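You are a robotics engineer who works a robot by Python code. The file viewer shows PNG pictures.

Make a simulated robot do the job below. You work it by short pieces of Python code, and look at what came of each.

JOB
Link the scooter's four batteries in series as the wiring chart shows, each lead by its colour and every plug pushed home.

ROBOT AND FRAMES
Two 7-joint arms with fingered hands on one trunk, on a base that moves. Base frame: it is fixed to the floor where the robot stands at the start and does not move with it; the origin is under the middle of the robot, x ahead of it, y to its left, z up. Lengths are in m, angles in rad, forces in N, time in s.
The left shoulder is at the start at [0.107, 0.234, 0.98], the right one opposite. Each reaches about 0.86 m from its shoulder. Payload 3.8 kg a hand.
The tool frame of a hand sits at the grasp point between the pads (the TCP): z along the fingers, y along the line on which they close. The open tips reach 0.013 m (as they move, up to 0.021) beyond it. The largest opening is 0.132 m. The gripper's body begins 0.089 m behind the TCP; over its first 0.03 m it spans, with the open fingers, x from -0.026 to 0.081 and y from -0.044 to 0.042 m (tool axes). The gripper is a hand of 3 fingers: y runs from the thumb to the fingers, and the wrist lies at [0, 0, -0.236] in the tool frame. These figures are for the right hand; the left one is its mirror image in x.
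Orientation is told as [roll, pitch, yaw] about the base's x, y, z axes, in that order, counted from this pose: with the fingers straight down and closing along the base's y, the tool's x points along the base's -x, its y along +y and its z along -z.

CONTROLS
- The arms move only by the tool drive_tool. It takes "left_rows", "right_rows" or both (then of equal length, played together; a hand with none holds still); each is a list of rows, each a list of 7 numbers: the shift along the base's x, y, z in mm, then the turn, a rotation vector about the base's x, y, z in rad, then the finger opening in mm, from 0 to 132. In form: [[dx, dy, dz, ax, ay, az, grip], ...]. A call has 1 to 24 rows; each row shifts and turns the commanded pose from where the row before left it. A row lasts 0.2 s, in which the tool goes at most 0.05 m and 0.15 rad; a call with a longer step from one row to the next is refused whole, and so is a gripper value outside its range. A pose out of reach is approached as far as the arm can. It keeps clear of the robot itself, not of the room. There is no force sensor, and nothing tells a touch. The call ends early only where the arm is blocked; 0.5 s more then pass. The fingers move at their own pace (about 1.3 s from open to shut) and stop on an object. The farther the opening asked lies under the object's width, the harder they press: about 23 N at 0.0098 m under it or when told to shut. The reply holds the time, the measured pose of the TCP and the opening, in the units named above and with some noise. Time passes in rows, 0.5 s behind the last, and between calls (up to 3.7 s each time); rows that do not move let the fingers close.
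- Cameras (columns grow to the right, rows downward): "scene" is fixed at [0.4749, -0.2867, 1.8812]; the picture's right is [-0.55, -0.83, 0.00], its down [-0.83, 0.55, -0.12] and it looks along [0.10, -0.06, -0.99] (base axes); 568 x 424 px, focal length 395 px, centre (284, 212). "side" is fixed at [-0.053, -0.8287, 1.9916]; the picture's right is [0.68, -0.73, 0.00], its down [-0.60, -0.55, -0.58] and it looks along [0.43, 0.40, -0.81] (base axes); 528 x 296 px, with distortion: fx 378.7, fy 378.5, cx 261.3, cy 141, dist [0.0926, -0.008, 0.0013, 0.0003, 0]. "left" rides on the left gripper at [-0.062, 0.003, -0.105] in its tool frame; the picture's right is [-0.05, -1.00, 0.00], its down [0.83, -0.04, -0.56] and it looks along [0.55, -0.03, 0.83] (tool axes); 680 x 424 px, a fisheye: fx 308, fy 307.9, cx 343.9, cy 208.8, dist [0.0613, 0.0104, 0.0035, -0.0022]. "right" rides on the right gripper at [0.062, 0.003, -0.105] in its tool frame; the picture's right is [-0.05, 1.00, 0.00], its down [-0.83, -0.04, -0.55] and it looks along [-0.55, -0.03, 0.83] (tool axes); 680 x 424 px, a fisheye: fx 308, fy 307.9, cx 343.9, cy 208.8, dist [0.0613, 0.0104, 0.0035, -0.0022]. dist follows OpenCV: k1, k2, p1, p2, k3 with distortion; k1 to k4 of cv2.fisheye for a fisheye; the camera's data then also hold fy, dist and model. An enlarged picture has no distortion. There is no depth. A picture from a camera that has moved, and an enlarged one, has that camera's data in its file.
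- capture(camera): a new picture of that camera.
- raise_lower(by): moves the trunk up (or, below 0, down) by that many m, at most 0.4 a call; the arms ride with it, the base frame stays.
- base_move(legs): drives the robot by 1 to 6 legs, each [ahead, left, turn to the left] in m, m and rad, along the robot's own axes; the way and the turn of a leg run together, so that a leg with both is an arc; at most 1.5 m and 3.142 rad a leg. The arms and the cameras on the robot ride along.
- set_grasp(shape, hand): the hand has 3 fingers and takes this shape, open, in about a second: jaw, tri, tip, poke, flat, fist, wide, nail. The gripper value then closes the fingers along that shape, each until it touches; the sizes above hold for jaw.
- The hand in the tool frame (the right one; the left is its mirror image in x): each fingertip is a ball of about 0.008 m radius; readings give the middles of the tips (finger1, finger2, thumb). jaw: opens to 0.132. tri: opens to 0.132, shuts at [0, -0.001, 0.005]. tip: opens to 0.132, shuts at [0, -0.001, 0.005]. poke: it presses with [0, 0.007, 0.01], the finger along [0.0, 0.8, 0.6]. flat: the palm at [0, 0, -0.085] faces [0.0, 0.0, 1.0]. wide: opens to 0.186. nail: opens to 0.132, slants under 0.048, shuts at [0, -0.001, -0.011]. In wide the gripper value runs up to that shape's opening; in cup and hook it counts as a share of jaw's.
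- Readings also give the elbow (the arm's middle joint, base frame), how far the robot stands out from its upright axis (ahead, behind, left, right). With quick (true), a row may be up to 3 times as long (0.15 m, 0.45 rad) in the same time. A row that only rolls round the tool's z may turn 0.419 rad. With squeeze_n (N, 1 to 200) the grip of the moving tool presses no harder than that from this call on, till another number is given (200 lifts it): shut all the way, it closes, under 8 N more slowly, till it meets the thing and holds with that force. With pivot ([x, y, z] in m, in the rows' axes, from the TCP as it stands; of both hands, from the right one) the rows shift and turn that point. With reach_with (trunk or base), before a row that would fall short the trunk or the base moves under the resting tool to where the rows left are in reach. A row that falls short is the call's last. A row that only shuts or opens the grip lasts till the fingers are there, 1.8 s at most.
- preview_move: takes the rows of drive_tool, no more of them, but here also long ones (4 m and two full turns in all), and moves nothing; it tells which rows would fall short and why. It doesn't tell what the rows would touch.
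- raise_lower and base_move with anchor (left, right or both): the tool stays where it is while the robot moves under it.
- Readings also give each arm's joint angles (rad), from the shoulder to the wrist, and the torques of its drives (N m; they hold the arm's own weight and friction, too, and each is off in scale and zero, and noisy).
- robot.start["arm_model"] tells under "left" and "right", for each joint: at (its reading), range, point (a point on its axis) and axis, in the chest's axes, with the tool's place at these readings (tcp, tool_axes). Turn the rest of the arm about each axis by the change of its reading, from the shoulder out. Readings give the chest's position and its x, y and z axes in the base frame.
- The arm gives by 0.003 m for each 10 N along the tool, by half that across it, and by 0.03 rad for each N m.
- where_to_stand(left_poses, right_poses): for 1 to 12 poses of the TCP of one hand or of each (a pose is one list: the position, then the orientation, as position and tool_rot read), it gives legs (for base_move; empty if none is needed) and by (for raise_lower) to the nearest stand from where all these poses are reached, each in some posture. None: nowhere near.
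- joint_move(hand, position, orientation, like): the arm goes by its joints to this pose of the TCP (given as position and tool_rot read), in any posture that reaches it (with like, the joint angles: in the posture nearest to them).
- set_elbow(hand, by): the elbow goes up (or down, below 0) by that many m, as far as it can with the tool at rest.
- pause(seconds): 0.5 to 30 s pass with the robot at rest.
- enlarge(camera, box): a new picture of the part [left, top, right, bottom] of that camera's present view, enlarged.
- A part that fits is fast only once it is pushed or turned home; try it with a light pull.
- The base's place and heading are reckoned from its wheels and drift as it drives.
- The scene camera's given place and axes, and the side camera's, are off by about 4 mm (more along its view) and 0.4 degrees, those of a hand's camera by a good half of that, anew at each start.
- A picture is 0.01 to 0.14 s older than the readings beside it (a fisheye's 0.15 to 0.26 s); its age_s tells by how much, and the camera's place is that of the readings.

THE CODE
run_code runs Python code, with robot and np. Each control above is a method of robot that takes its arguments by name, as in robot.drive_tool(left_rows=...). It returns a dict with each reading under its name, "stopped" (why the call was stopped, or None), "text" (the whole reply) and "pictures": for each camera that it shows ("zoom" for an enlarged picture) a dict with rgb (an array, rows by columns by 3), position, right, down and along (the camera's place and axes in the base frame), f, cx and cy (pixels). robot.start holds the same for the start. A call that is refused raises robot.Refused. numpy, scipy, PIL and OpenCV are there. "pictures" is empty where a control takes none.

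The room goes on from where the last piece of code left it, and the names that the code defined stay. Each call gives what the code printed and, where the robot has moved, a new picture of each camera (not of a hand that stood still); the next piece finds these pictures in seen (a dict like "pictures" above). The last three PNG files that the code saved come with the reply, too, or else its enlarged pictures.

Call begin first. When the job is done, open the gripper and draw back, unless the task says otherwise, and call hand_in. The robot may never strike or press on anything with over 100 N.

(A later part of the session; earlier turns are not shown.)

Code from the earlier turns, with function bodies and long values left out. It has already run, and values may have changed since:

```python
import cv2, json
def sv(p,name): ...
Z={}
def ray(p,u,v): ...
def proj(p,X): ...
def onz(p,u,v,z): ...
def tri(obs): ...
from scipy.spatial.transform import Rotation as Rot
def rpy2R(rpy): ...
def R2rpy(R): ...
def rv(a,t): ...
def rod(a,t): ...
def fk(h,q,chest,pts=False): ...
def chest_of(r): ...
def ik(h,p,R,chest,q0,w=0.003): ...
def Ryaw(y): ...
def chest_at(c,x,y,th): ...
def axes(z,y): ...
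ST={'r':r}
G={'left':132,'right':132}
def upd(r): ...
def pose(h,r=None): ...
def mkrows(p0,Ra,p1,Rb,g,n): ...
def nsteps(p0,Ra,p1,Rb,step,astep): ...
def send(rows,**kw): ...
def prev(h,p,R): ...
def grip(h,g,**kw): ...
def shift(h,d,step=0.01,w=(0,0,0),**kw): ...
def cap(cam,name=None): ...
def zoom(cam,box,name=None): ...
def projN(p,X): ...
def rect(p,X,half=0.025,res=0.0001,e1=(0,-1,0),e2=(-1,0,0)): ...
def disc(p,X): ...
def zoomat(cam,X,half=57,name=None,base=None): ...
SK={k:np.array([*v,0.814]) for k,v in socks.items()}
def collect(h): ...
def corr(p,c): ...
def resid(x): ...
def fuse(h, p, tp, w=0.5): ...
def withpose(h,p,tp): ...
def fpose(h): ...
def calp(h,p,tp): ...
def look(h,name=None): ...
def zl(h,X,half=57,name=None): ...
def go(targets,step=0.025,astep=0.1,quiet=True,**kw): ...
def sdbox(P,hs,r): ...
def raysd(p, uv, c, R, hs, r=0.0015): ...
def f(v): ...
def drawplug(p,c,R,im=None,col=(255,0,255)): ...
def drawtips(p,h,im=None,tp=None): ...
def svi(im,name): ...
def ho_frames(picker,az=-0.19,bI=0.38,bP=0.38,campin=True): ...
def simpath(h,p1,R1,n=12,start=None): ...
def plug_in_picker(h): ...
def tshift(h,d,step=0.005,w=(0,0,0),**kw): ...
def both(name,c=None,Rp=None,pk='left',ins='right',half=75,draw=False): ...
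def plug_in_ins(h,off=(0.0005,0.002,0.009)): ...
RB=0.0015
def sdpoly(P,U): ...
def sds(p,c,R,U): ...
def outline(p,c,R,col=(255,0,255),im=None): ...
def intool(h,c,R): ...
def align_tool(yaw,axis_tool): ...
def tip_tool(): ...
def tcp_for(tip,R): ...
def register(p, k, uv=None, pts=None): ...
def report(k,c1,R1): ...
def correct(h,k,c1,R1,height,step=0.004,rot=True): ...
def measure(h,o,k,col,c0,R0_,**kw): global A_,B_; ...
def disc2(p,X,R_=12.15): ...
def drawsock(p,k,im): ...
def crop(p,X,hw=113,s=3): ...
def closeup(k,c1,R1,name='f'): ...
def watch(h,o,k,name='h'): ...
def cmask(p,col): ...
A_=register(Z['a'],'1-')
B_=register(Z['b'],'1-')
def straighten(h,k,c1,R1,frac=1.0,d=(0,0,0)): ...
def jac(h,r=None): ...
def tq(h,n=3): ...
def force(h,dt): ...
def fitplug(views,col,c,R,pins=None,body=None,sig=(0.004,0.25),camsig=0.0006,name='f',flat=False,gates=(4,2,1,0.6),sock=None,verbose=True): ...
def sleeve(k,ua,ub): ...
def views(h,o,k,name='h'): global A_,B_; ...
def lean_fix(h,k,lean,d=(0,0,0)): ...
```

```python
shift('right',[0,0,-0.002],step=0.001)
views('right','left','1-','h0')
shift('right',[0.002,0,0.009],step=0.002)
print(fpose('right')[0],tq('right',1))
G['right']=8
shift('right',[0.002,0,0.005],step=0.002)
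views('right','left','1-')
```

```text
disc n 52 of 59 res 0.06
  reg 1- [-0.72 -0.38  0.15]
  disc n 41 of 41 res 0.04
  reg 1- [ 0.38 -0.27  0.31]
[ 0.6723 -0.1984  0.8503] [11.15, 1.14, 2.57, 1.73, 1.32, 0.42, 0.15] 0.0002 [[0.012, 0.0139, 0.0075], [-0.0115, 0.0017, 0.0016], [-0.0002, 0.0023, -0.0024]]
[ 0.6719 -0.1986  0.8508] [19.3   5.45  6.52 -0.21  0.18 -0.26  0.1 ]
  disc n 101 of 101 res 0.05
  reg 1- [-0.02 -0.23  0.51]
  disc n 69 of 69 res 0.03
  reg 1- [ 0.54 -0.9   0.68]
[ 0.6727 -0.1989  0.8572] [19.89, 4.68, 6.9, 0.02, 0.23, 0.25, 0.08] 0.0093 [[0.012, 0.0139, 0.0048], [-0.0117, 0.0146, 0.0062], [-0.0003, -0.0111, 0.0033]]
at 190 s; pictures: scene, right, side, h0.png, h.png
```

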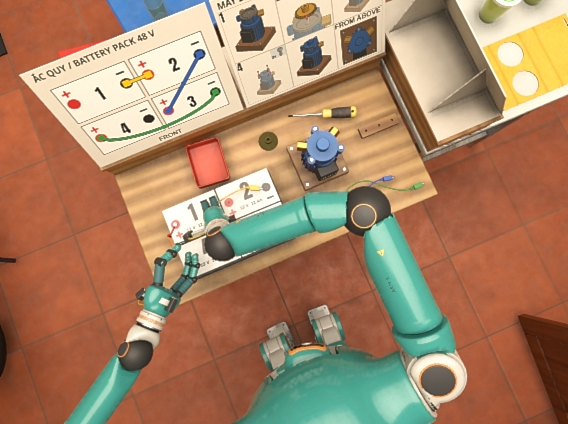

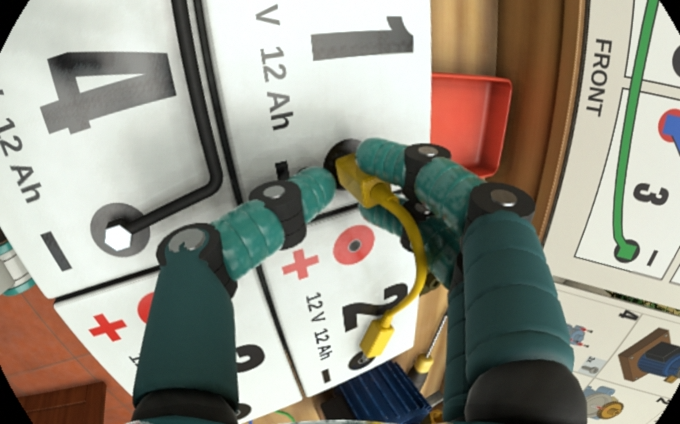

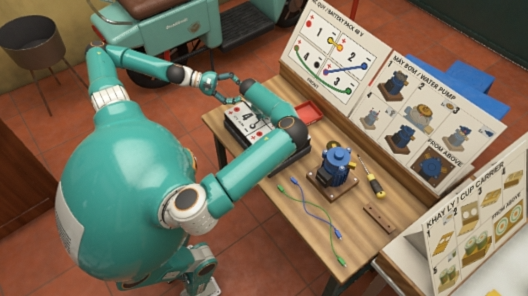

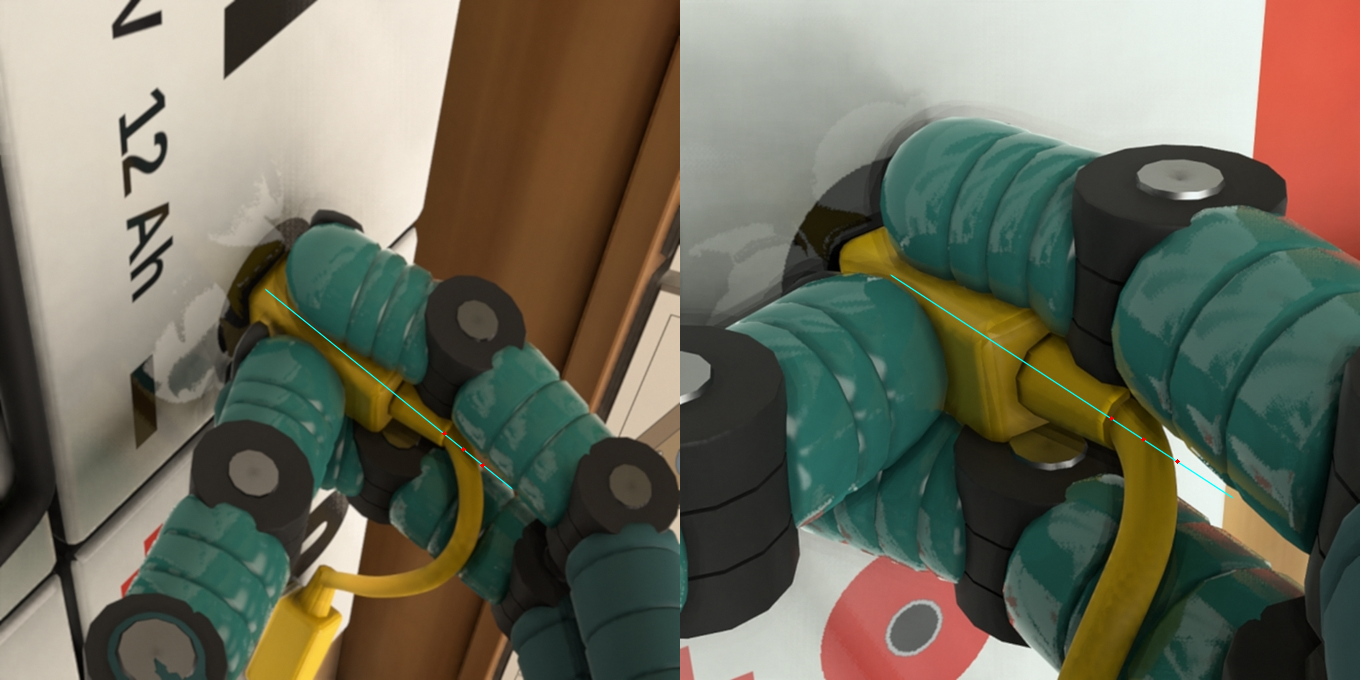

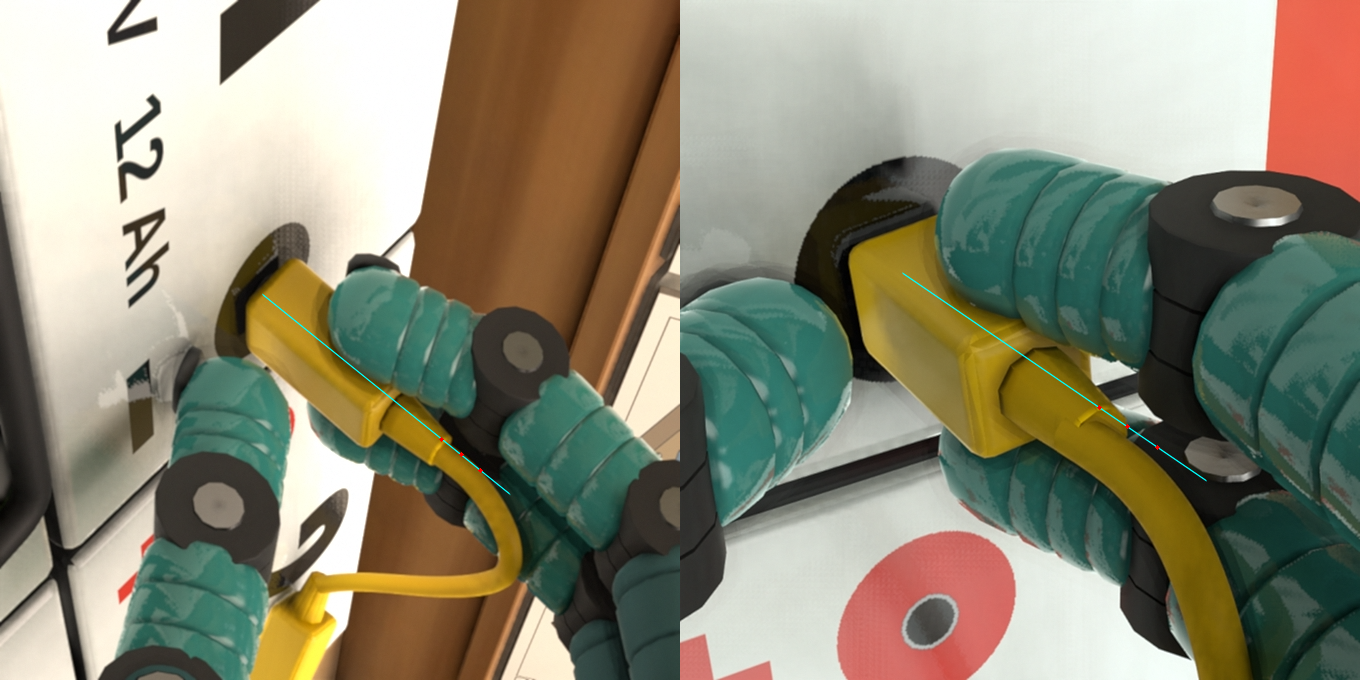

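```python
G['right']=22
shift('right',[0.005,0,0.006],step=0.002,w=[0,0.12,0])
G['right']=36
shift('right',[0.005,0,0.006],step=0.002,w=[0,0.2,0])
views('right','left','1-','h0')
p,R=fpose('right')
go({'right':([0.686,-0.198,0.93],Ryaw(-1.76))},step=0.008)
views('right','left','1-')
```

```text
disc n 130 of 135 res 0.08
  reg 1- [-0.09 -0.23  0.44]
  disc n 136 of 136 res 0.03
  reg 1- [-0.02 -0.24  0.11]
[ 0.6824 -0.1988  0.8675] [22.68, 7.5, 5.94, -0.84, -0.08, 0.04, 0.14] 0.0368 [[0.0122, 0.026, 0.0049], [-0.0121, 0.0261, 0.0051], [0.0, -0.027, 0.0037]]
  disc n 119 of 133 res 0.07
  reg 1- [-0.08 -0.26  0.53]
  disc n 132 of 132 res 0.03
  reg 1- [ 0.74 -0.71  0.17]
[ 0.6849 -0.1971  0.9307] [22.65, 7.72, 5.09, -0.5, -0.02, 0.04, 0.07] 0.0368 [[0.0122, 0.026, 0.0049], [-0.0121, 0.0261, 0.0051], [0.0, -0.027, 0.0037]]
at 196 s; pictures: scene, right, side, h0.png, h.png
```

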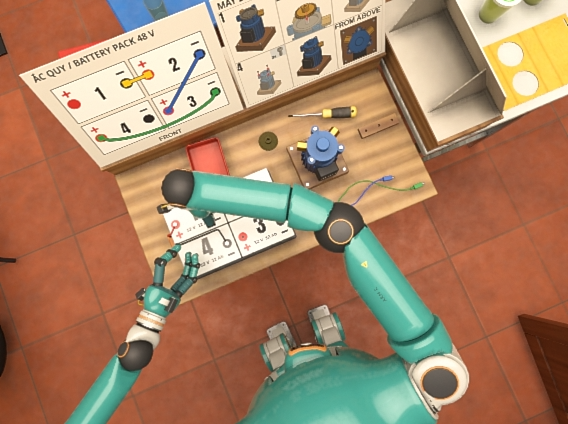

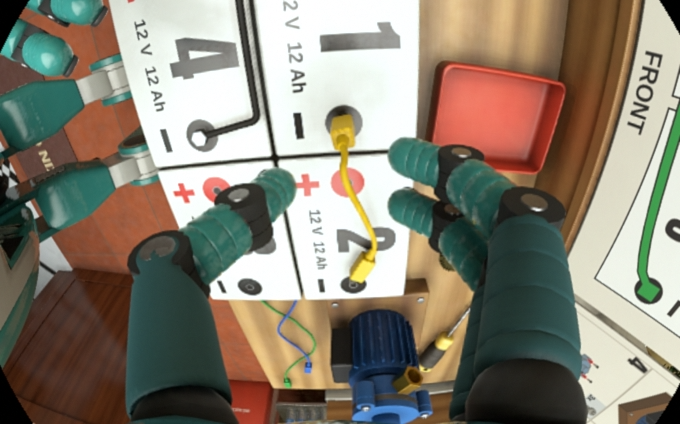

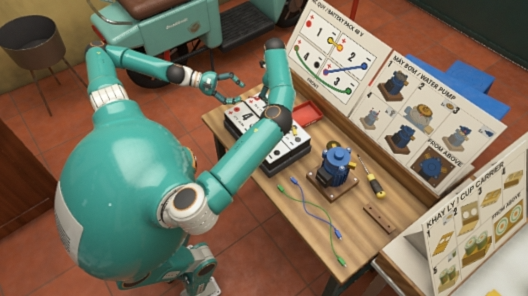

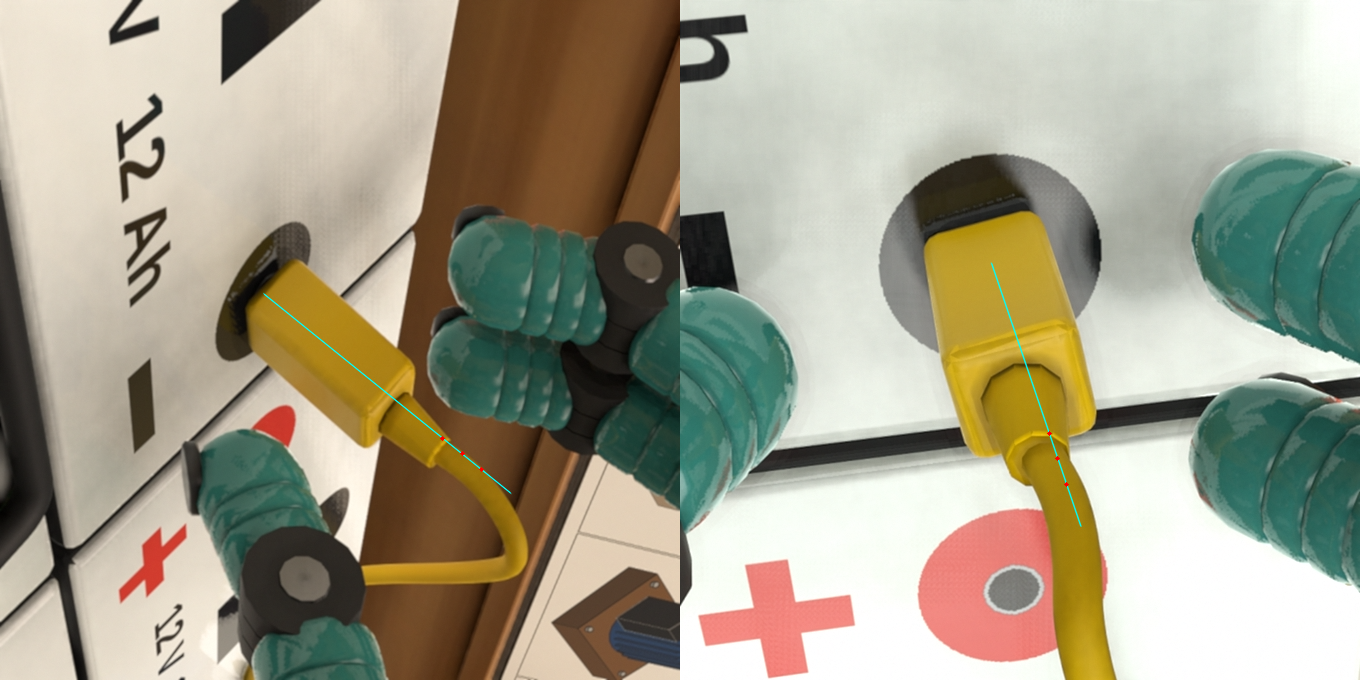

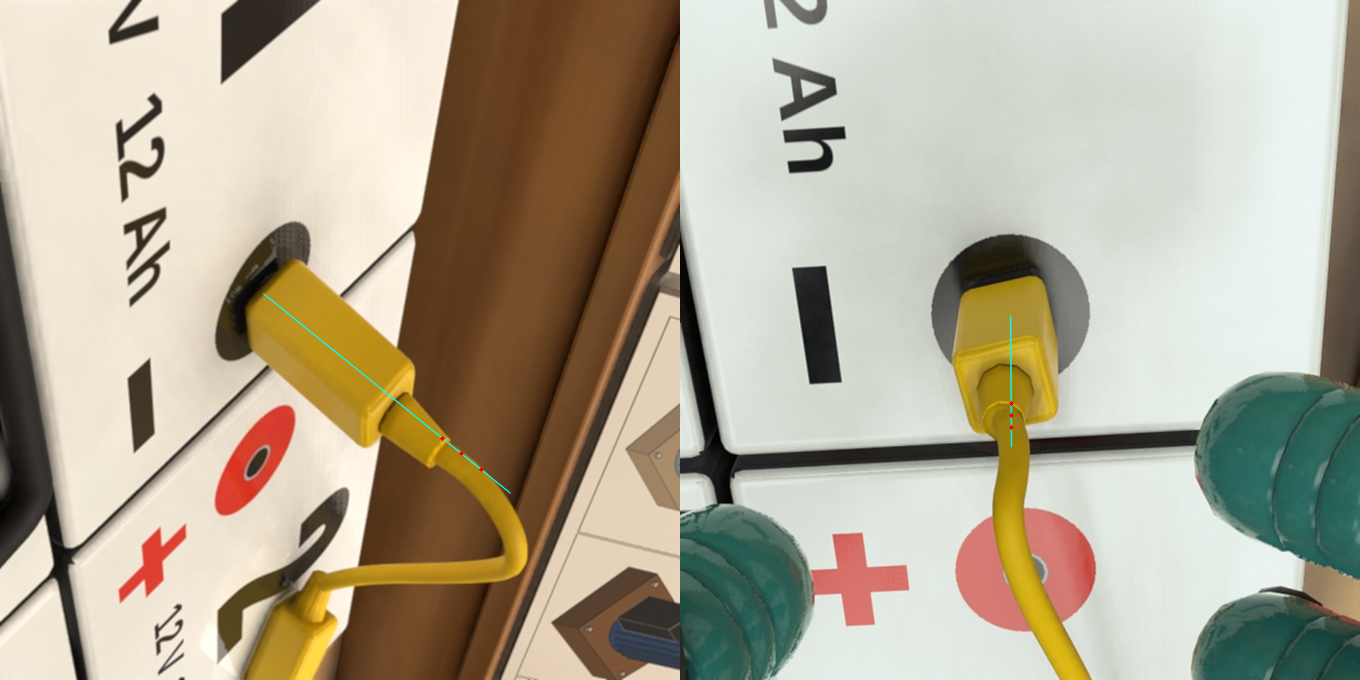

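```python
Rg=np.c_[[0,0,-1.],[np.cos(0.0),np.sin(0.0),0],np.cross([0,0,-1.],[np.cos(0.0),np.sin(0.0),0])]
c1,R1=fitplug([A_,B_],'yellow',SK['1-']+[-0.001,0,0.014],Rg,camsig=0.0002,gates=(3,1.5,1,0.6),name=None); report('1-',c1,R1)
closeup('1-',c1,R1)
b=look('right'); Xb=onz(b,362,269,0.846); print(Xb)
za=zl('left',Xb,half=57); zb=zl('right',Xb,half=57); svi(np.hstack([za['rgb'],zb['rgb']]),'h')
```

```text
fit pts [123, 85] cost 34.8 sd mm [0.16 0.23 0.24] rad [0.011 0.008 0.004] cam shift [-0.   0.1 -0.1  0.  -0.1  0.1]
tip-socket mm [ 0.35 -0.33 -9.04] axis [ 0.034  0.043 -0.999] tilt deg 3.1
[ 0.6692 -0.3247  0.846 ]
at 196 s; pictures: f.png, h.png
```

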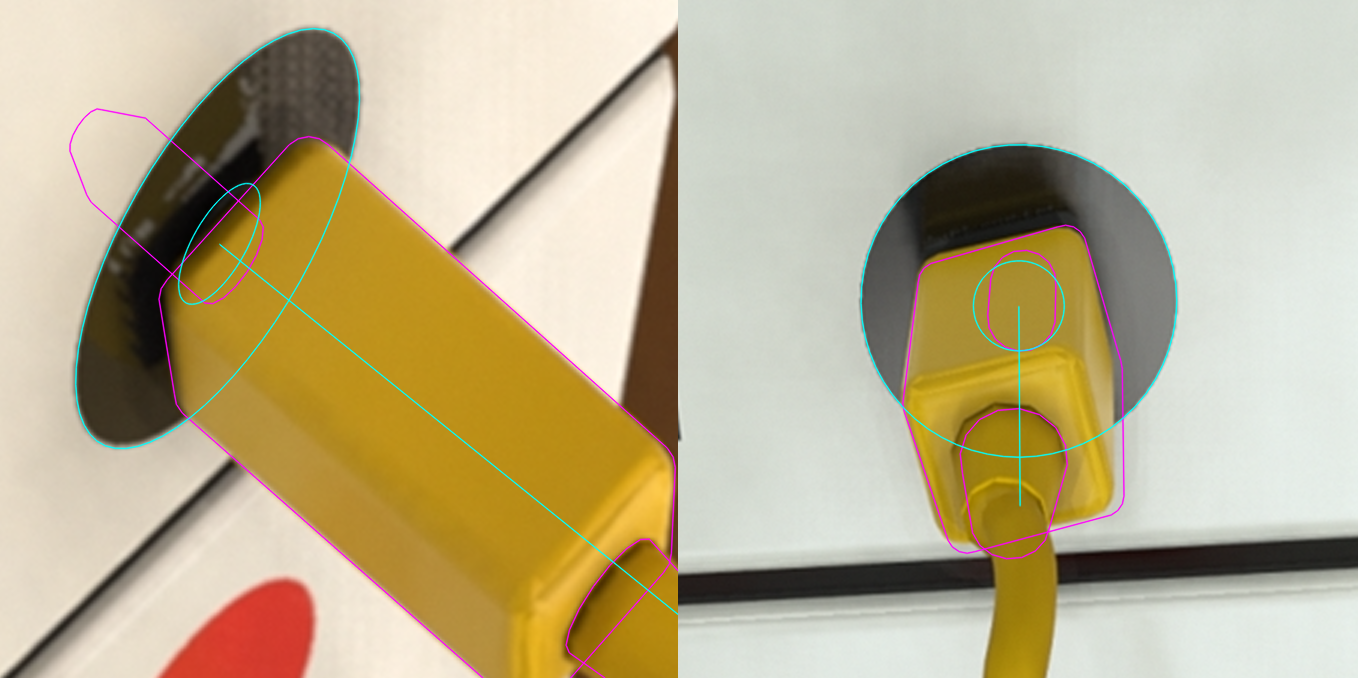

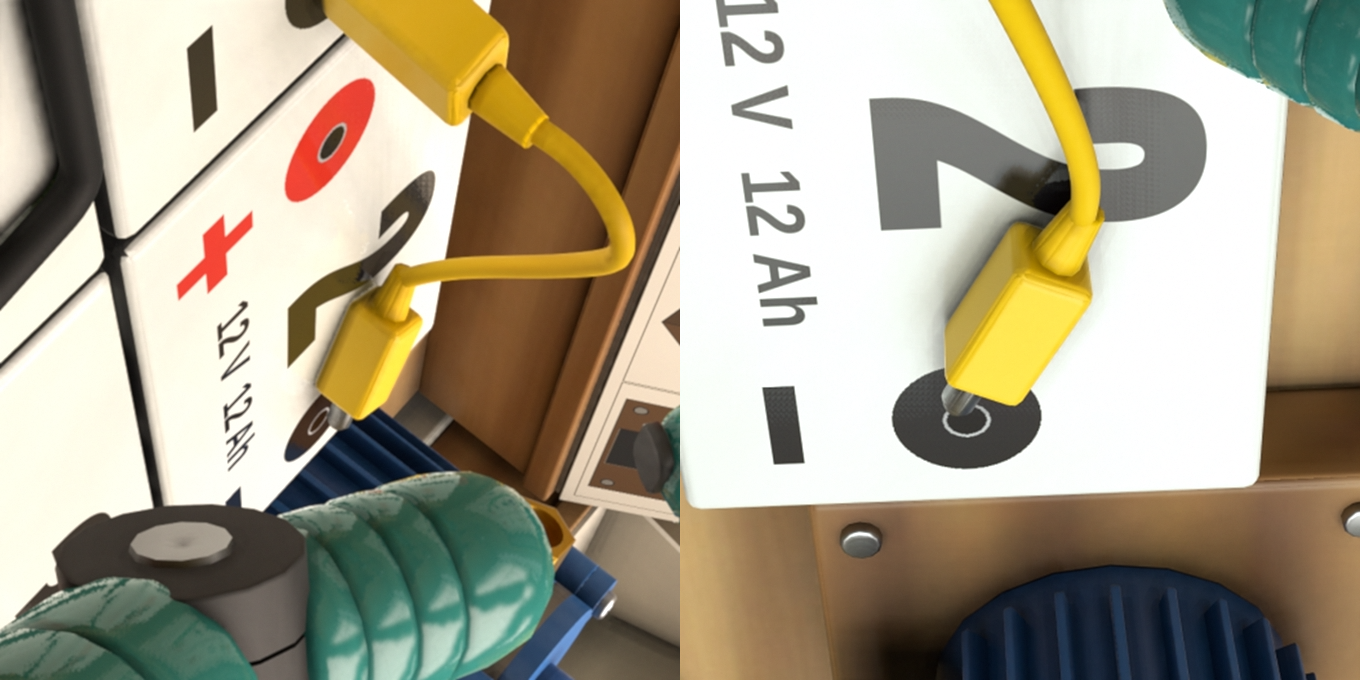

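```python
t1,e1=tri([(za,339,422),(zb,277,403)]); t2,e2=tri([(za,404,272),(zb,408,218)]); print(t1,e1,t2,e2,np.linalg.norm(t1-t2))
def frame_from(t1,t2,roll=0):
    a=(t1-t2)/np.linalg.norm(t1-t2); y=np.cross([0,0,1.],a); y/=np.linalg.norm(y); R=np.c_[a,y,np.cross(a,y)]@rv([1,0,0],roll)
    return (t1*23+t2*21)/44,R
for ro in (-0.3,0.3):
    cB,RB_=frame_from(t1,t2,ro)
    cB,RB_=fitplug([za,zb],'yellow',cB,RB_,camsig=0.0005,gates=(2.5,1.5,1,0.6),name='f%d'%(ro>0)); print(cB,RB_)
```

```text
[ 0.6577 -0.3379  0.8468] [0.0005686655793617108, 0.0005686655793615387] [ 0.685  -0.3061  0.8457] [0.0009688424796174639, 0.0009688424796174578] 0.04191697479392186
fit pts [78, 121] cost 28.7 sd mm [0.36 0.69 0.49] rad [0.01  0.004 0.006] cam shift [-1.   0.1 -0.6  1.  -0.1  0.6]
[ 0.6708 -0.3247  0.8449] [[-0.6082  0.7935 -0.0216]
 [-0.7937 -0.6082  0.0078]
 [-0.007   0.0219  0.9997]]
fit pts [78, 121] cost 28.5 sd mm [0.36 0.69 0.49] rad [0.01  0.005 0.005] cam shift [-1.   0.1 -0.6  1.  -0.1  0.6]
[ 0.6708 -0.3247  0.8449] [[-0.6083  0.7933 -0.0228]
 [-0.7936 -0.6083  0.0087]
 [-0.007   0.0234  0.9997]]
at 196 s; pictures: f0.png, f1.png
```

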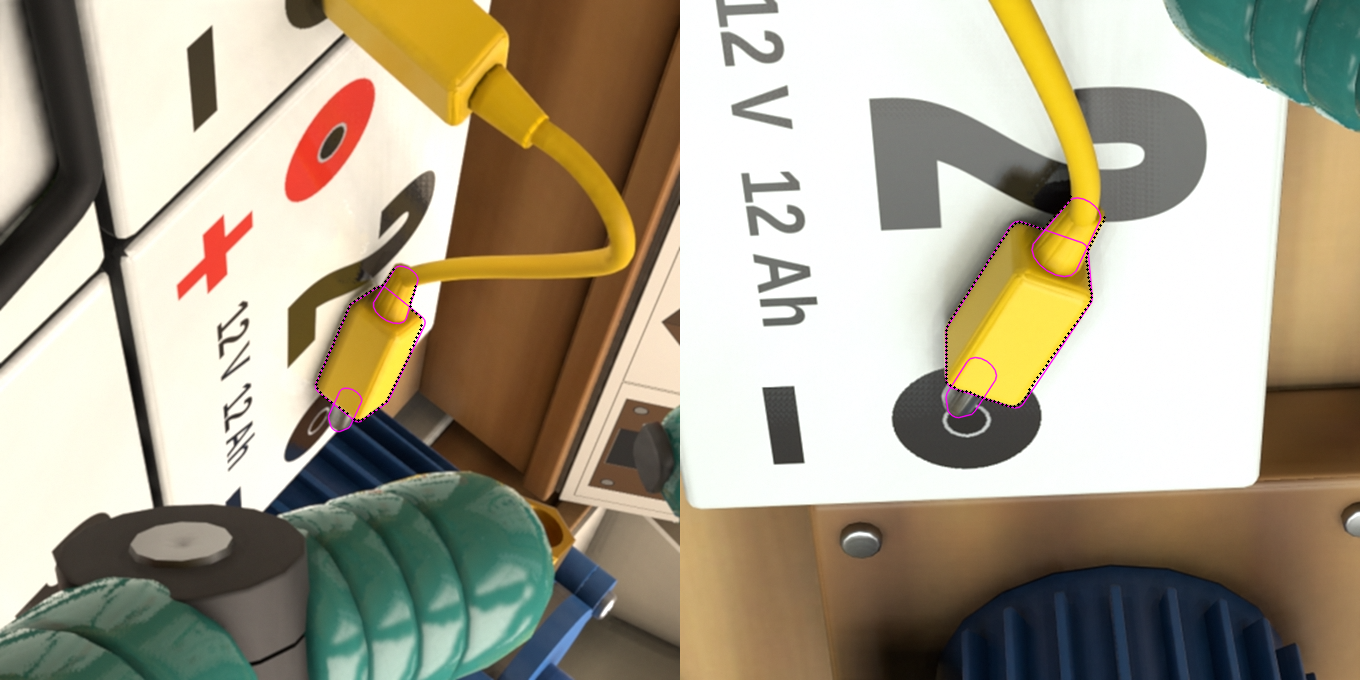

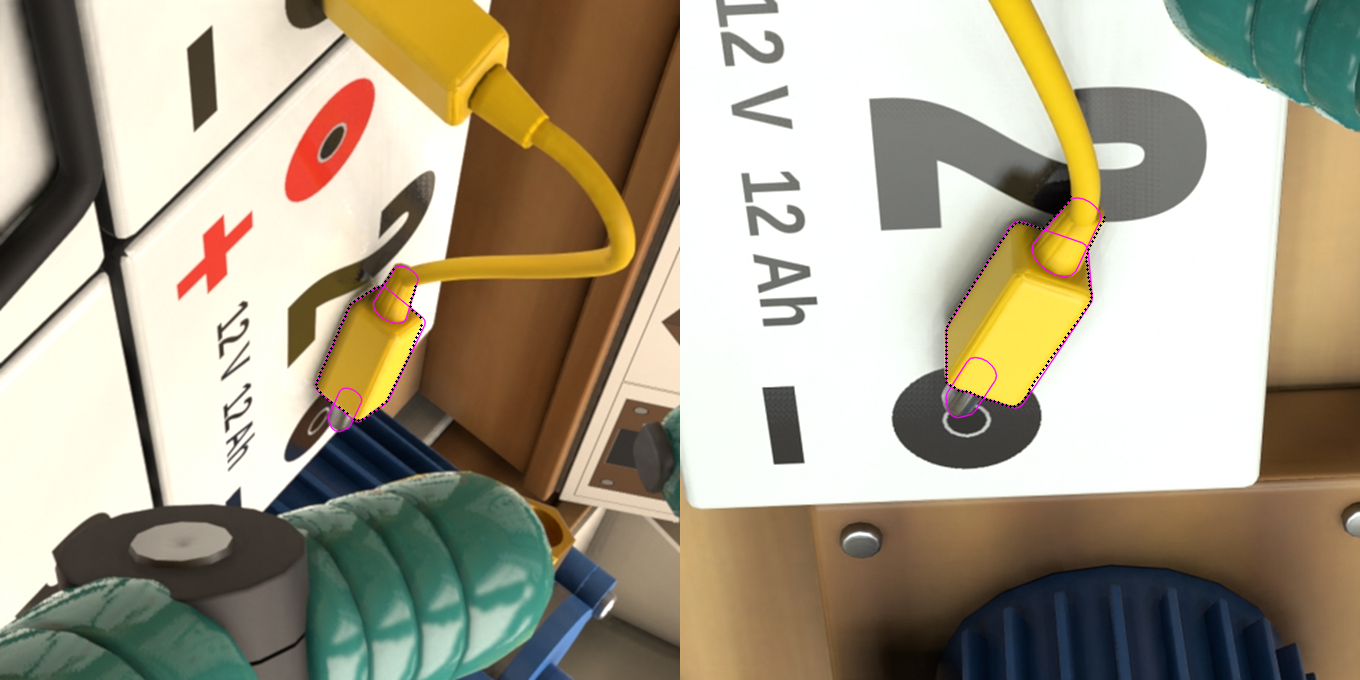

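```python
PHI=np.radians(50)
def ho2(picker,head,beta,phi=PHI):
    # picker: camera on top (cord side); plug nearly upright, pin down
    hd=np.array([np.cos(head),np.sin(head),0]); zP=hd*np.cos(beta)+np.array([0,0,-1.])*np.sin(beta)
    a=np.array([0,0,-1.])*np.cos(beta)-hd*np.sin(beta)
    xP=a if picker=='left' else -a
    RP=np.c_[xP,np.cross(zP,xP),zP]; u=-RP[:,1]
    RI=axes(a*np.cos(phi)-u*np.sin(phi),zP)
    return RP,RI,a
def ins_frame(h,head,phi=PHI):
    hd=np.array([np.cos(head),np.sin(head),0]); z=hd*np.sin(phi)+np.array([0,0,-1.])*np.cos(phi)
    left=np.array([-hd[1],hd[0],0]); return axes(z,left if h=='left' else -left)
H=np.array([0.665,-0.265,0.905])
st=simpath('left',[0.66,-0.15,1.0],Ryaw(0.3),6)
st=simpath('left',[0.671,-0.324,0.853],Ryaw(0.917),6,st)
for head,beta in [(-0.4,0.3),(-0.55,0.35)]:
    RP,RI,a=ho2('left',head,beta); print('L',head,beta); simpath('left',H,RP,9,st)
    print('R'); s2=simpath('right',H-RI[:,2]*0.08,RI,9); s2=simpath('right',H,RI,3,s2); simpath('right',SK['2+']+[0,0,0.02],ins_frame('right',1.3),3,s2)
```

```text
3 [ 1.37  1.36 -0.64  2.1  -1.52  1.13  0.37] 0.0 0.41 [0.46 0.28 1.09]
6 [ 1.93  0.89 -0.98  1.52 -1.5   1.89  0.  ] 0.0 0.12 [0.55 0.11 1.14]
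3 [ 1.9   0.64 -1.08  1.34 -1.62  1.76  0.33] 0.0 0.25 [0.56 0.04 1.11]
6 [ 1.9   0.33 -1.16  0.96 -1.73  1.63  0.55] 0.0 0.38 [ 0.54 -0.06  1.08]
L -0.4 0.3
3 [ 1.93  0.49 -1.32  1.5  -2.04  1.58  0.59] 0.0 0.42 [ 0.55 -0.01  1.1 ]
6 [ 1.97  0.61 -1.54  1.91 -2.47  1.56  0.57] 0.0 0.39 [0.56 0.02 1.11]
9 [ 2.46  0.45 -2.36  2.14 -2.86  1.4   1.09] 0.0003 0.0 [ 0.51 -0.05  1.24]
R
3 [ 2.05  0.68 -1.35  1.24  1.91 -1.37  1.11] 0.0 0.64 [ 0.45 -0.51  1.15]
6 [ 1.87  0.92 -1.21  1.42  2.04 -1.2   1.07] 0.0 0.81 [ 0.41 -0.59  1.12]
9 [ 1.63  1.09 -1.05  1.5   2.25 -1.06  0.94] 0.0 0.61 [ 0.36 -0.65  1.08]
3 [ 1.63  0.95 -1.12  1.49  2.15 -0.93  0.98] 0.0 0.71 [ 0.39 -0.62  1.06]
3 [ 1.59  0.88 -1.16  1.5   1.97 -0.79  0.78] 0.0 0.89 [ 0.4  -0.6   1.04]
L -0.55 0.35
3 [ 1.91  0.52 -1.31  1.53 -2.04  1.55  0.54] 0.0 0.46 [ 0.55 -0.    1.09]
6 [ 1.93  0.68 -1.5   1.96 -2.49  1.47  0.47] 0.0 0.37 [0.56 0.05 1.11]
9 [ 2.68  0.26 -2.57  2.15 -2.86  1.2   1.36] 0.0237 0.0 [ 0.46 -0.11  1.28]
R
3 [ 2.05  0.69 -1.35  1.28  1.9  -1.34  1.18] 0.0 0.67 [ 0.45 -0.52  1.15]
6 [ 1.87  0.96 -1.22  1.51  2.01 -1.12  1.21] 0.0 0.85 [ 0.4  -0.6   1.12]
9 [ 1.62  1.17 -1.07  1.65  2.2  -0.91  1.14] 0.0 0.66 [ 0.34 -0.66  1.09]
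3 [ 1.62  1.   -1.16  1.59  2.09 -0.78  1.2 ] 0.0 0.77 [ 0.38 -0.63  1.06]
3 [ 1.59  0.88 -1.16  1.5   1.97 -0.79  0.78] 0.0 0.89 [ 0.4  -0.6   1.04]
at 196 s; pictures: none, as the robot has not moved
```

```python
ch=chest_of(ST['r'])
for head in (-0.3,-0.5,-0.7):
  for beta in (0.45,0.6,0.75):
    RP,RI,a=ho2('left',head,beta)
    qb,eb,mb=ik('left',H,RP,ch,np.array([1.93,0.55,-1.3,1.7,-2.2,1.5,0.55]))
    qa,ea,ma=ik('right',H-RI[:,2]*0.05,RI,ch,np.array([1.63,0.95,-1.12,1.49,2.15,-0.93,0.98]))
    print(head,beta,'L',qb.round(2),round(eb,3),round(mb,2),'R',qa.round(2),round(ea,3),round(ma,2),RI[:,2].round(2))
```

```text
-0.3 0.45 L [ 1.96  0.73 -1.69  2.12 -2.81  1.55  0.39] 0.0 0.05 R [ 1.66  0.91 -1.06  1.23  2.33 -1.26  0.85] 0.0 0.53 [-0.04  0.81 -0.58]
-0.3 0.6 L [ 1.98  0.76 -1.6   2.09 -2.61  1.47  0.28] 0.0 0.25 R [ 1.67  0.83 -1.05  1.05  2.39 -1.39  0.87] 0.0 0.47 [-0.12  0.84 -0.53]
-0.3 0.75 L [ 1.98  0.78 -1.51  2.03 -2.4   1.41  0.16] 0.0 0.46 R [ 1.68  0.74 -1.04  0.86  2.44 -1.53  0.89] 0.0 0.43 [-0.19  0.86 -0.47]
-0.5 0.45 L [ 2.38  0.69 -2.18  2.17 -2.86  1.19  0.77] 0.003 0.0 R [ 1.61  1.05 -1.08  1.49  2.27 -0.99  1.07] 0.0 0.59 [ 0.12  0.81 -0.58]
-0.5 0.6 L [ 1.93  0.88 -1.58  2.14 -2.67  1.26  0.13] 0.0 0.19 R [ 1.6   0.99 -1.06  1.36  2.36 -1.1   1.07] 0.0 0.5 [ 0.05  0.85 -0.53]
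-0.5 0.75 L [ 1.96  0.88 -1.51  2.07 -2.42  1.22 -0.01] 0.0 0.44 R [ 1.58  0.93 -1.04  1.23  2.44 -1.21  1.08] 0.0 0.42 [-0.02  0.88 -0.47]
-0.7 0.45 L [ 1.24  0.82 -0.89  2.17 -2.86  1.15 -0.55] 0.005 0.0 R [ 1.62  1.16 -1.16  1.72  2.14 -0.72  1.36] 0.0 0.72 [ 0.28  0.77 -0.58]
-0.7 0.6 L [ 1.89  0.99 -1.57  2.15 -2.68  1.   -0.04] 0.0 0.18 R [ 1.57  1.12 -1.11  1.62  2.29 -0.81  1.29] 0.0 0.58 [ 0.22  0.82 -0.53]
-0.7 0.75 L [ 1.94  0.98 -1.52  2.08 -2.4   1.01 -0.22] 0.0 0.43 R [ 1.53  1.07 -1.07  1.51  2.4  -0.9   1.26] 0.0 0.46 [ 0.16  0.87 -0.47]
at 196 s; pictures: none, as the robot has not moved
```

```python
RP,RI,a_=ho2('left',-0.5,0.65)
go({'right':([0.67,-0.22,1.02],None)})
go({'right':([0.58,-0.47,1.06],RI)},quiet=False)
go({'left':([0.62,-0.10,1.0],None)})
print(prev('left',[0.66,-0.17,1.0],Ryaw(0.3)))
go({'left':([0.66,-0.17,1.0],Ryaw(0.3))},quiet=False)
G['left']=30
azB=-2.225
go({'left':([cB[0],cB[1],0.97],Ryaw(azB+np.pi))})
go({'left':([cB[0],cB[1],0.875],Ryaw(azB+np.pi))},step=0.015,quiet=False)
upd(robot.pause(seconds=0.5))
z=zl('left',cB+[0,0,0.005],half=75)
cB,RB_=fitplug([z],'yellow',[cB[0],cB[1],0.8461],rv([0,0,1],azB),camsig=0.0001,flat=0.8461,gates=(3,1.5,1,0.6)); print(cB,np.arctan2(RB_[1,0],RB_[0,0]),intool('left',cB,RB_)[0])
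```

```text
right at [ 0.5795 -0.4696  1.06  ] err mm [-0.5  0.4 -0. ] rad [ 0.004 -0.004  0.   ] q [1.61, 1.42, -0.98, 1.4, 2.64, -1.45, 1.01] open 0.0367
every row is in reach
left fingertips at the last pose, as now bent (base frame): [[0.665, -0.141, 0.995], [0.642, -0.148, 0.995], [0.669, -0.195, 0.996]]
left at [ 0.6606 -0.1691  1.0006] err mm [0.6 0.9 0.6] rad [0.001 0.003 0.002] q [2.03, 0.87, -1.13, 1.48, -1.42, 1.8, 0.0] open 0.0368
left at [ 0.6706 -0.3267  0.9676] err mm [-0.3 -2.  -2.4] rad [-0.003 -0.001  0.002] q [2.14, 0.38, -1.23, 0.9, -1.51, 1.72, 0.53] open 0.0287
left at [ 0.6713 -0.3234  0.8758] err mm [0.5 1.2 0.8] rad [-0.002 -0.001  0.001] q [2.0, 0.37, -1.29, 0.97, -1.57, 1.58, 0.56] open 0.0287
fit pts [186] cost 27.2 sd mm [0.13 0.15 0.19] rad [0.007 0.01  0.003] cam shift [-0.  -0.   0.1]
[ 0.6706 -0.3224  0.8459] -2.244133256680664 [0.0004 0.0006 0.0302]
at 209 s; pictures: scene, right, left, side, f.png
```

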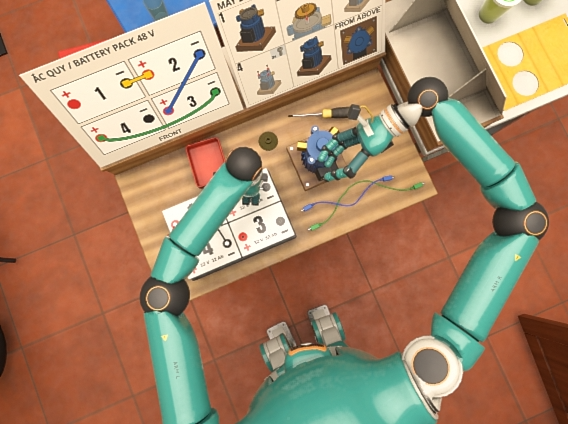

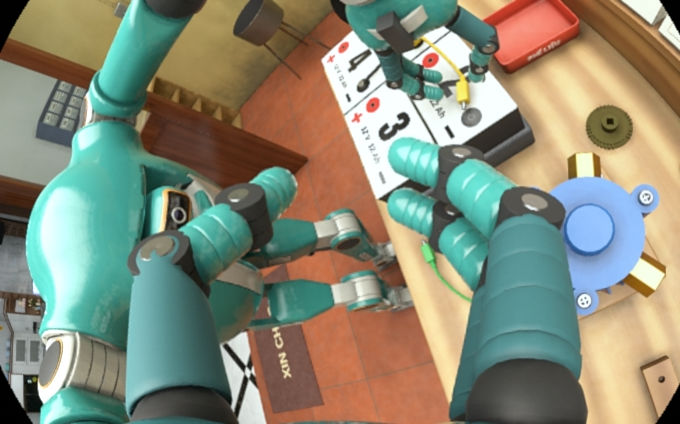

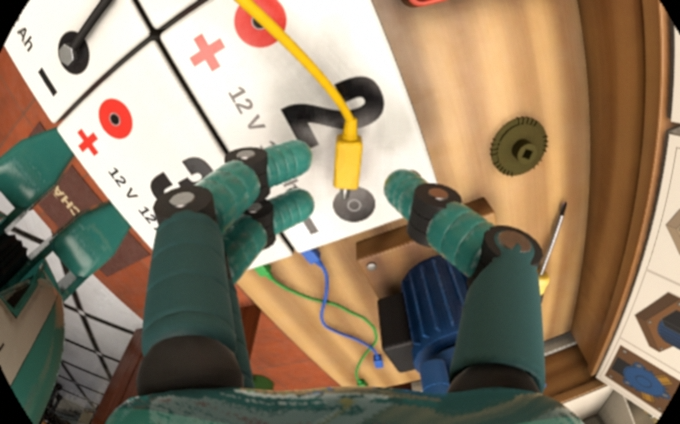

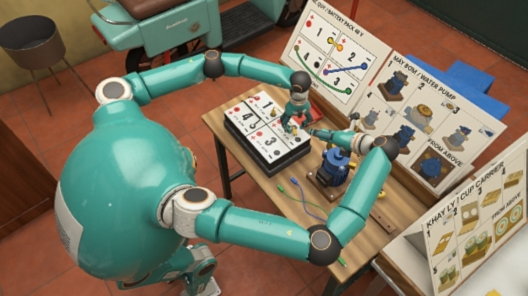

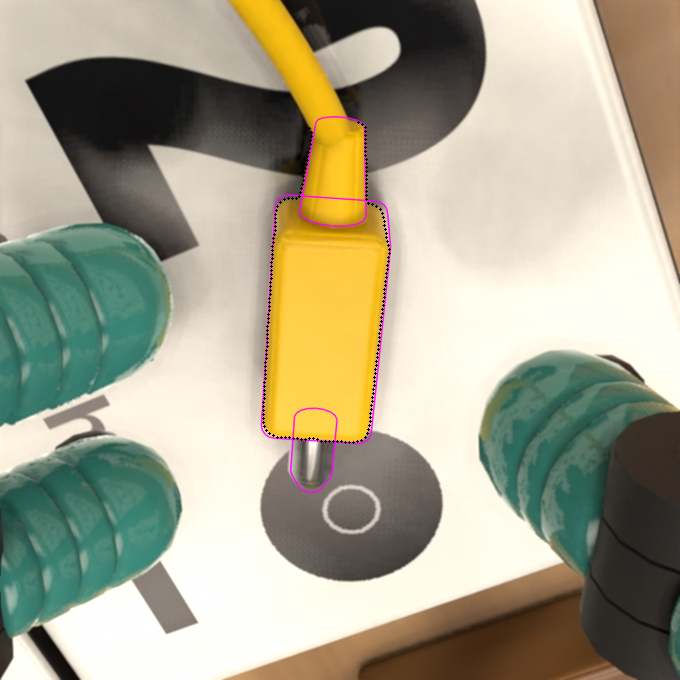

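```python
HS=np.array([0.01285,0.00635,0.00635]); V_BODY=np.array([[i,j,k] for i in(-1,1) for j in(-1,1) for k in(-1,1)])*(HS-RB)
def pick_down(h,c,Rp,zoff=0.0074,g=24):
    p,R=fpose(h); ci=R.T@(c-p); ax=R.T@Rp[:,0]; ang=np.arctan2(ax[1]*np.sign(ax[0]),abs(ax[0]))
    G[h]=g
    tshift(h,[ci[0],ci[1],0.002],w=[0,0,ang])
    tshift(h,[0,0,ci[2]-zoff-0.002],step=0.004)
    print('at',fpose(h)[0],intool(h,c,Rp)[0])
    r=grip(h,0,squeeze_n=8); r=upd(robot.pause(seconds=0.5)); print(r[h+'_opening'],r[h+'_fingertips'])
def plug_in_picker(h,side=-1):
    # side=-1: camera on the cord side
    p,R=fpose(h); a=(-R[:,0] if h=='left' else R[:,0])*side
    return p+R[:,2]*0.0074,np.c_[a,np.cross(-R[:,2],a),-R[:,2]]
pick_down('left',cB,RB_)
shift('left',[0.002,0.005,0.018],step=0.006)
upd(robot.pause(seconds=0.5))
c,Rp=plug_in_picker('left'); z=zl('left',c,half=75)
c1,R1=fitplug([z],'yellow',c,Rp,camsig=0.0001,gates=(2,1.5,1,0.6),sig=(0.001,0.1)); print(intool('left',c1,R1))
```

```text
at [ 0.6689 -0.3227  0.8534] [-0.0013 -0.0012  0.0076]
0.0089 [[-0.0126, 0.0118, 0.0049], [0.0122, 0.0129, 0.0043], [0.0003, -0.0132, 0.0039]]
fit pts [171] cost 15.7 sd mm [0.17 0.24 0.49] rad [0.01  0.037 0.004] cam shift [-0. -0. -0.]
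(array([-0.0012, -0.    ,  0.0072]), array([[ 0.999 ,  0.0414, -0.0192],
       [ 0.0418, -0.9989,  0.0202],
       [-0.0183, -0.021 , -0.9996]]))
at 215 s; pictures: scene, left, side, f.png
```

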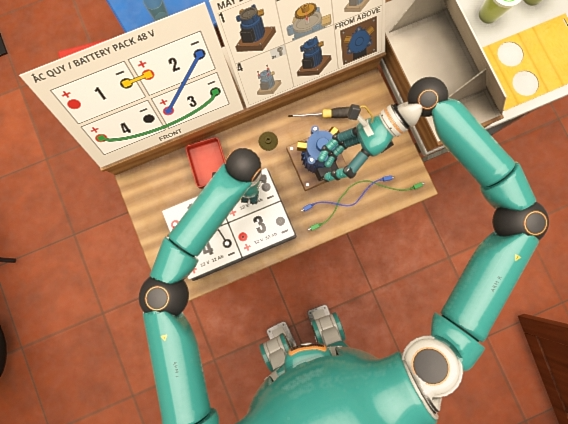

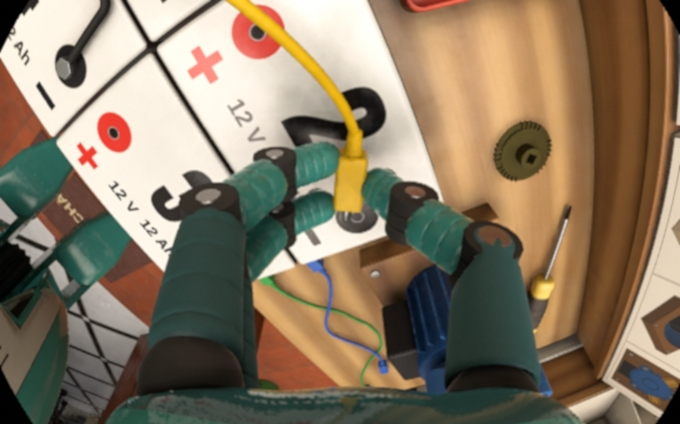

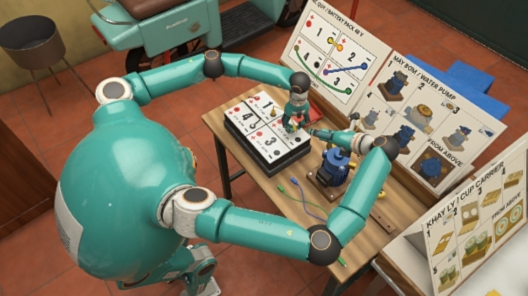

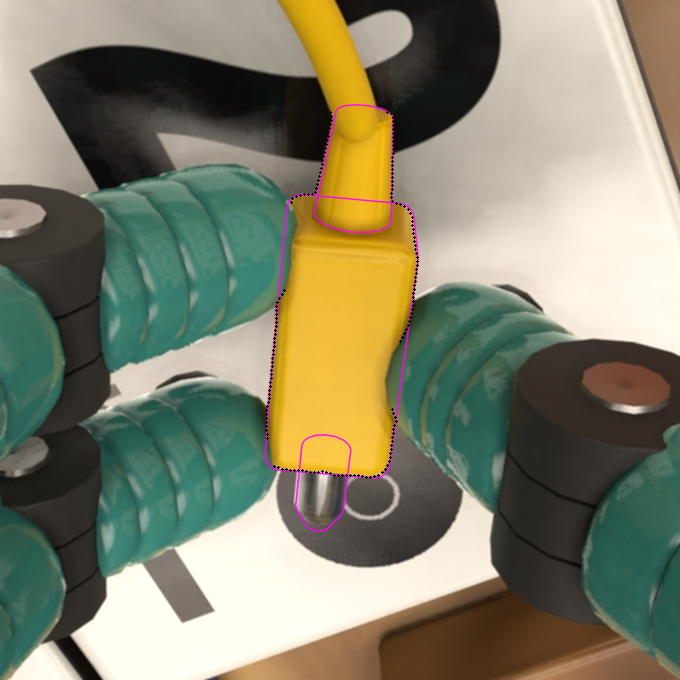

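```python
PP_,RPP=intool('left',c1,R1)
go({'left':([0.665,-0.28,0.895],None)},step=0.008)
print(prev('left',H,RP))
go({'left':(H,RP)},step=0.008,astep=0.08,quiet=False)
upd(robot.pause(seconds=0.5))
def held(h,P,Rr):
    p,R=fpose(h); return p+R@P,R@Rr
def ins_target(c,Rp,RPk,thumb=0.005,phi=PHI):
    # Rp: plug axes (a, ., face toward the picker's palm)
    a=Rp[:,0]; w=-Rp[:,2]; u=np.cross(a,w); u*=np.sign(u@(-RPk[:,1]))
    R=axes(a*np.cos(phi)-u*np.sin(phi),w)
    return c-a*thumb-R[:,2]*0.0042,R
c,Rp=held('left',PP_,RPP)
pI,RI=ins_target(c,Rp,RP)
G['right']=34
print(prev('right',pI-RI[:,2]*0.08,RI))
go({'right':(pI-RI[:,2]*0.08,RI)},step=0.02,quiet=False)
upd(robot.pause(seconds=0.5))
za=zl('left',c,half=75); zb=zl('right',c,half=57)
c1,R1=fitplug([za,zb],'yellow',c,Rp,camsig=[0.0001,0.001],gates=(3,1.5,1,0.6),sig=(0.001,0.1)); print(intool('left',c1,R1))
```

```text
every row is in reach
left fingertips at the last pose, as now bent (base frame): [[0.68, -0.26, 0.912], [0.668, -0.252, 0.893], [0.661, -0.278, 0.903]]
left at [ 0.6649 -0.2645  0.9056] err mm [-0.1  0.5  0.6] rad [ 0.008  0.004 -0.001] q [2.02, 0.89, -1.62, 2.13, -2.56, 1.22, 0.12] open 0.0089
every row is in reach
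right fingertips at the last pose, as now bent (base frame): [[0.696, -0.344, 0.935], [0.679, -0.351, 0.921], [0.652, -0.328, 0.962]]
right at [ 0.669  -0.3409  0.9467] err mm [ 0.3  2.2 -0.1] rad [-0.003  0.003  0.002] q [1.6, 1.03, -1.06, 1.28, 2.48, -1.17, 1.04] open 0.0343
fit pts [173, 100] cost 19.5 sd mm [0.15 0.14 0.36] rad [0.009 0.004 0.003] cam shift [-0.  -0.   0.   0.8  0.4 -0.9]
(array([-0.0013,  0.0002,  0.0074]), array([[ 0.9994,  0.0261, -0.0224],
       [ 0.0269, -0.999 ,  0.0361],
       [-0.0214, -0.0367, -0.9991]]))
at 225 s; pictures: scene, right, left, side, f.png
```

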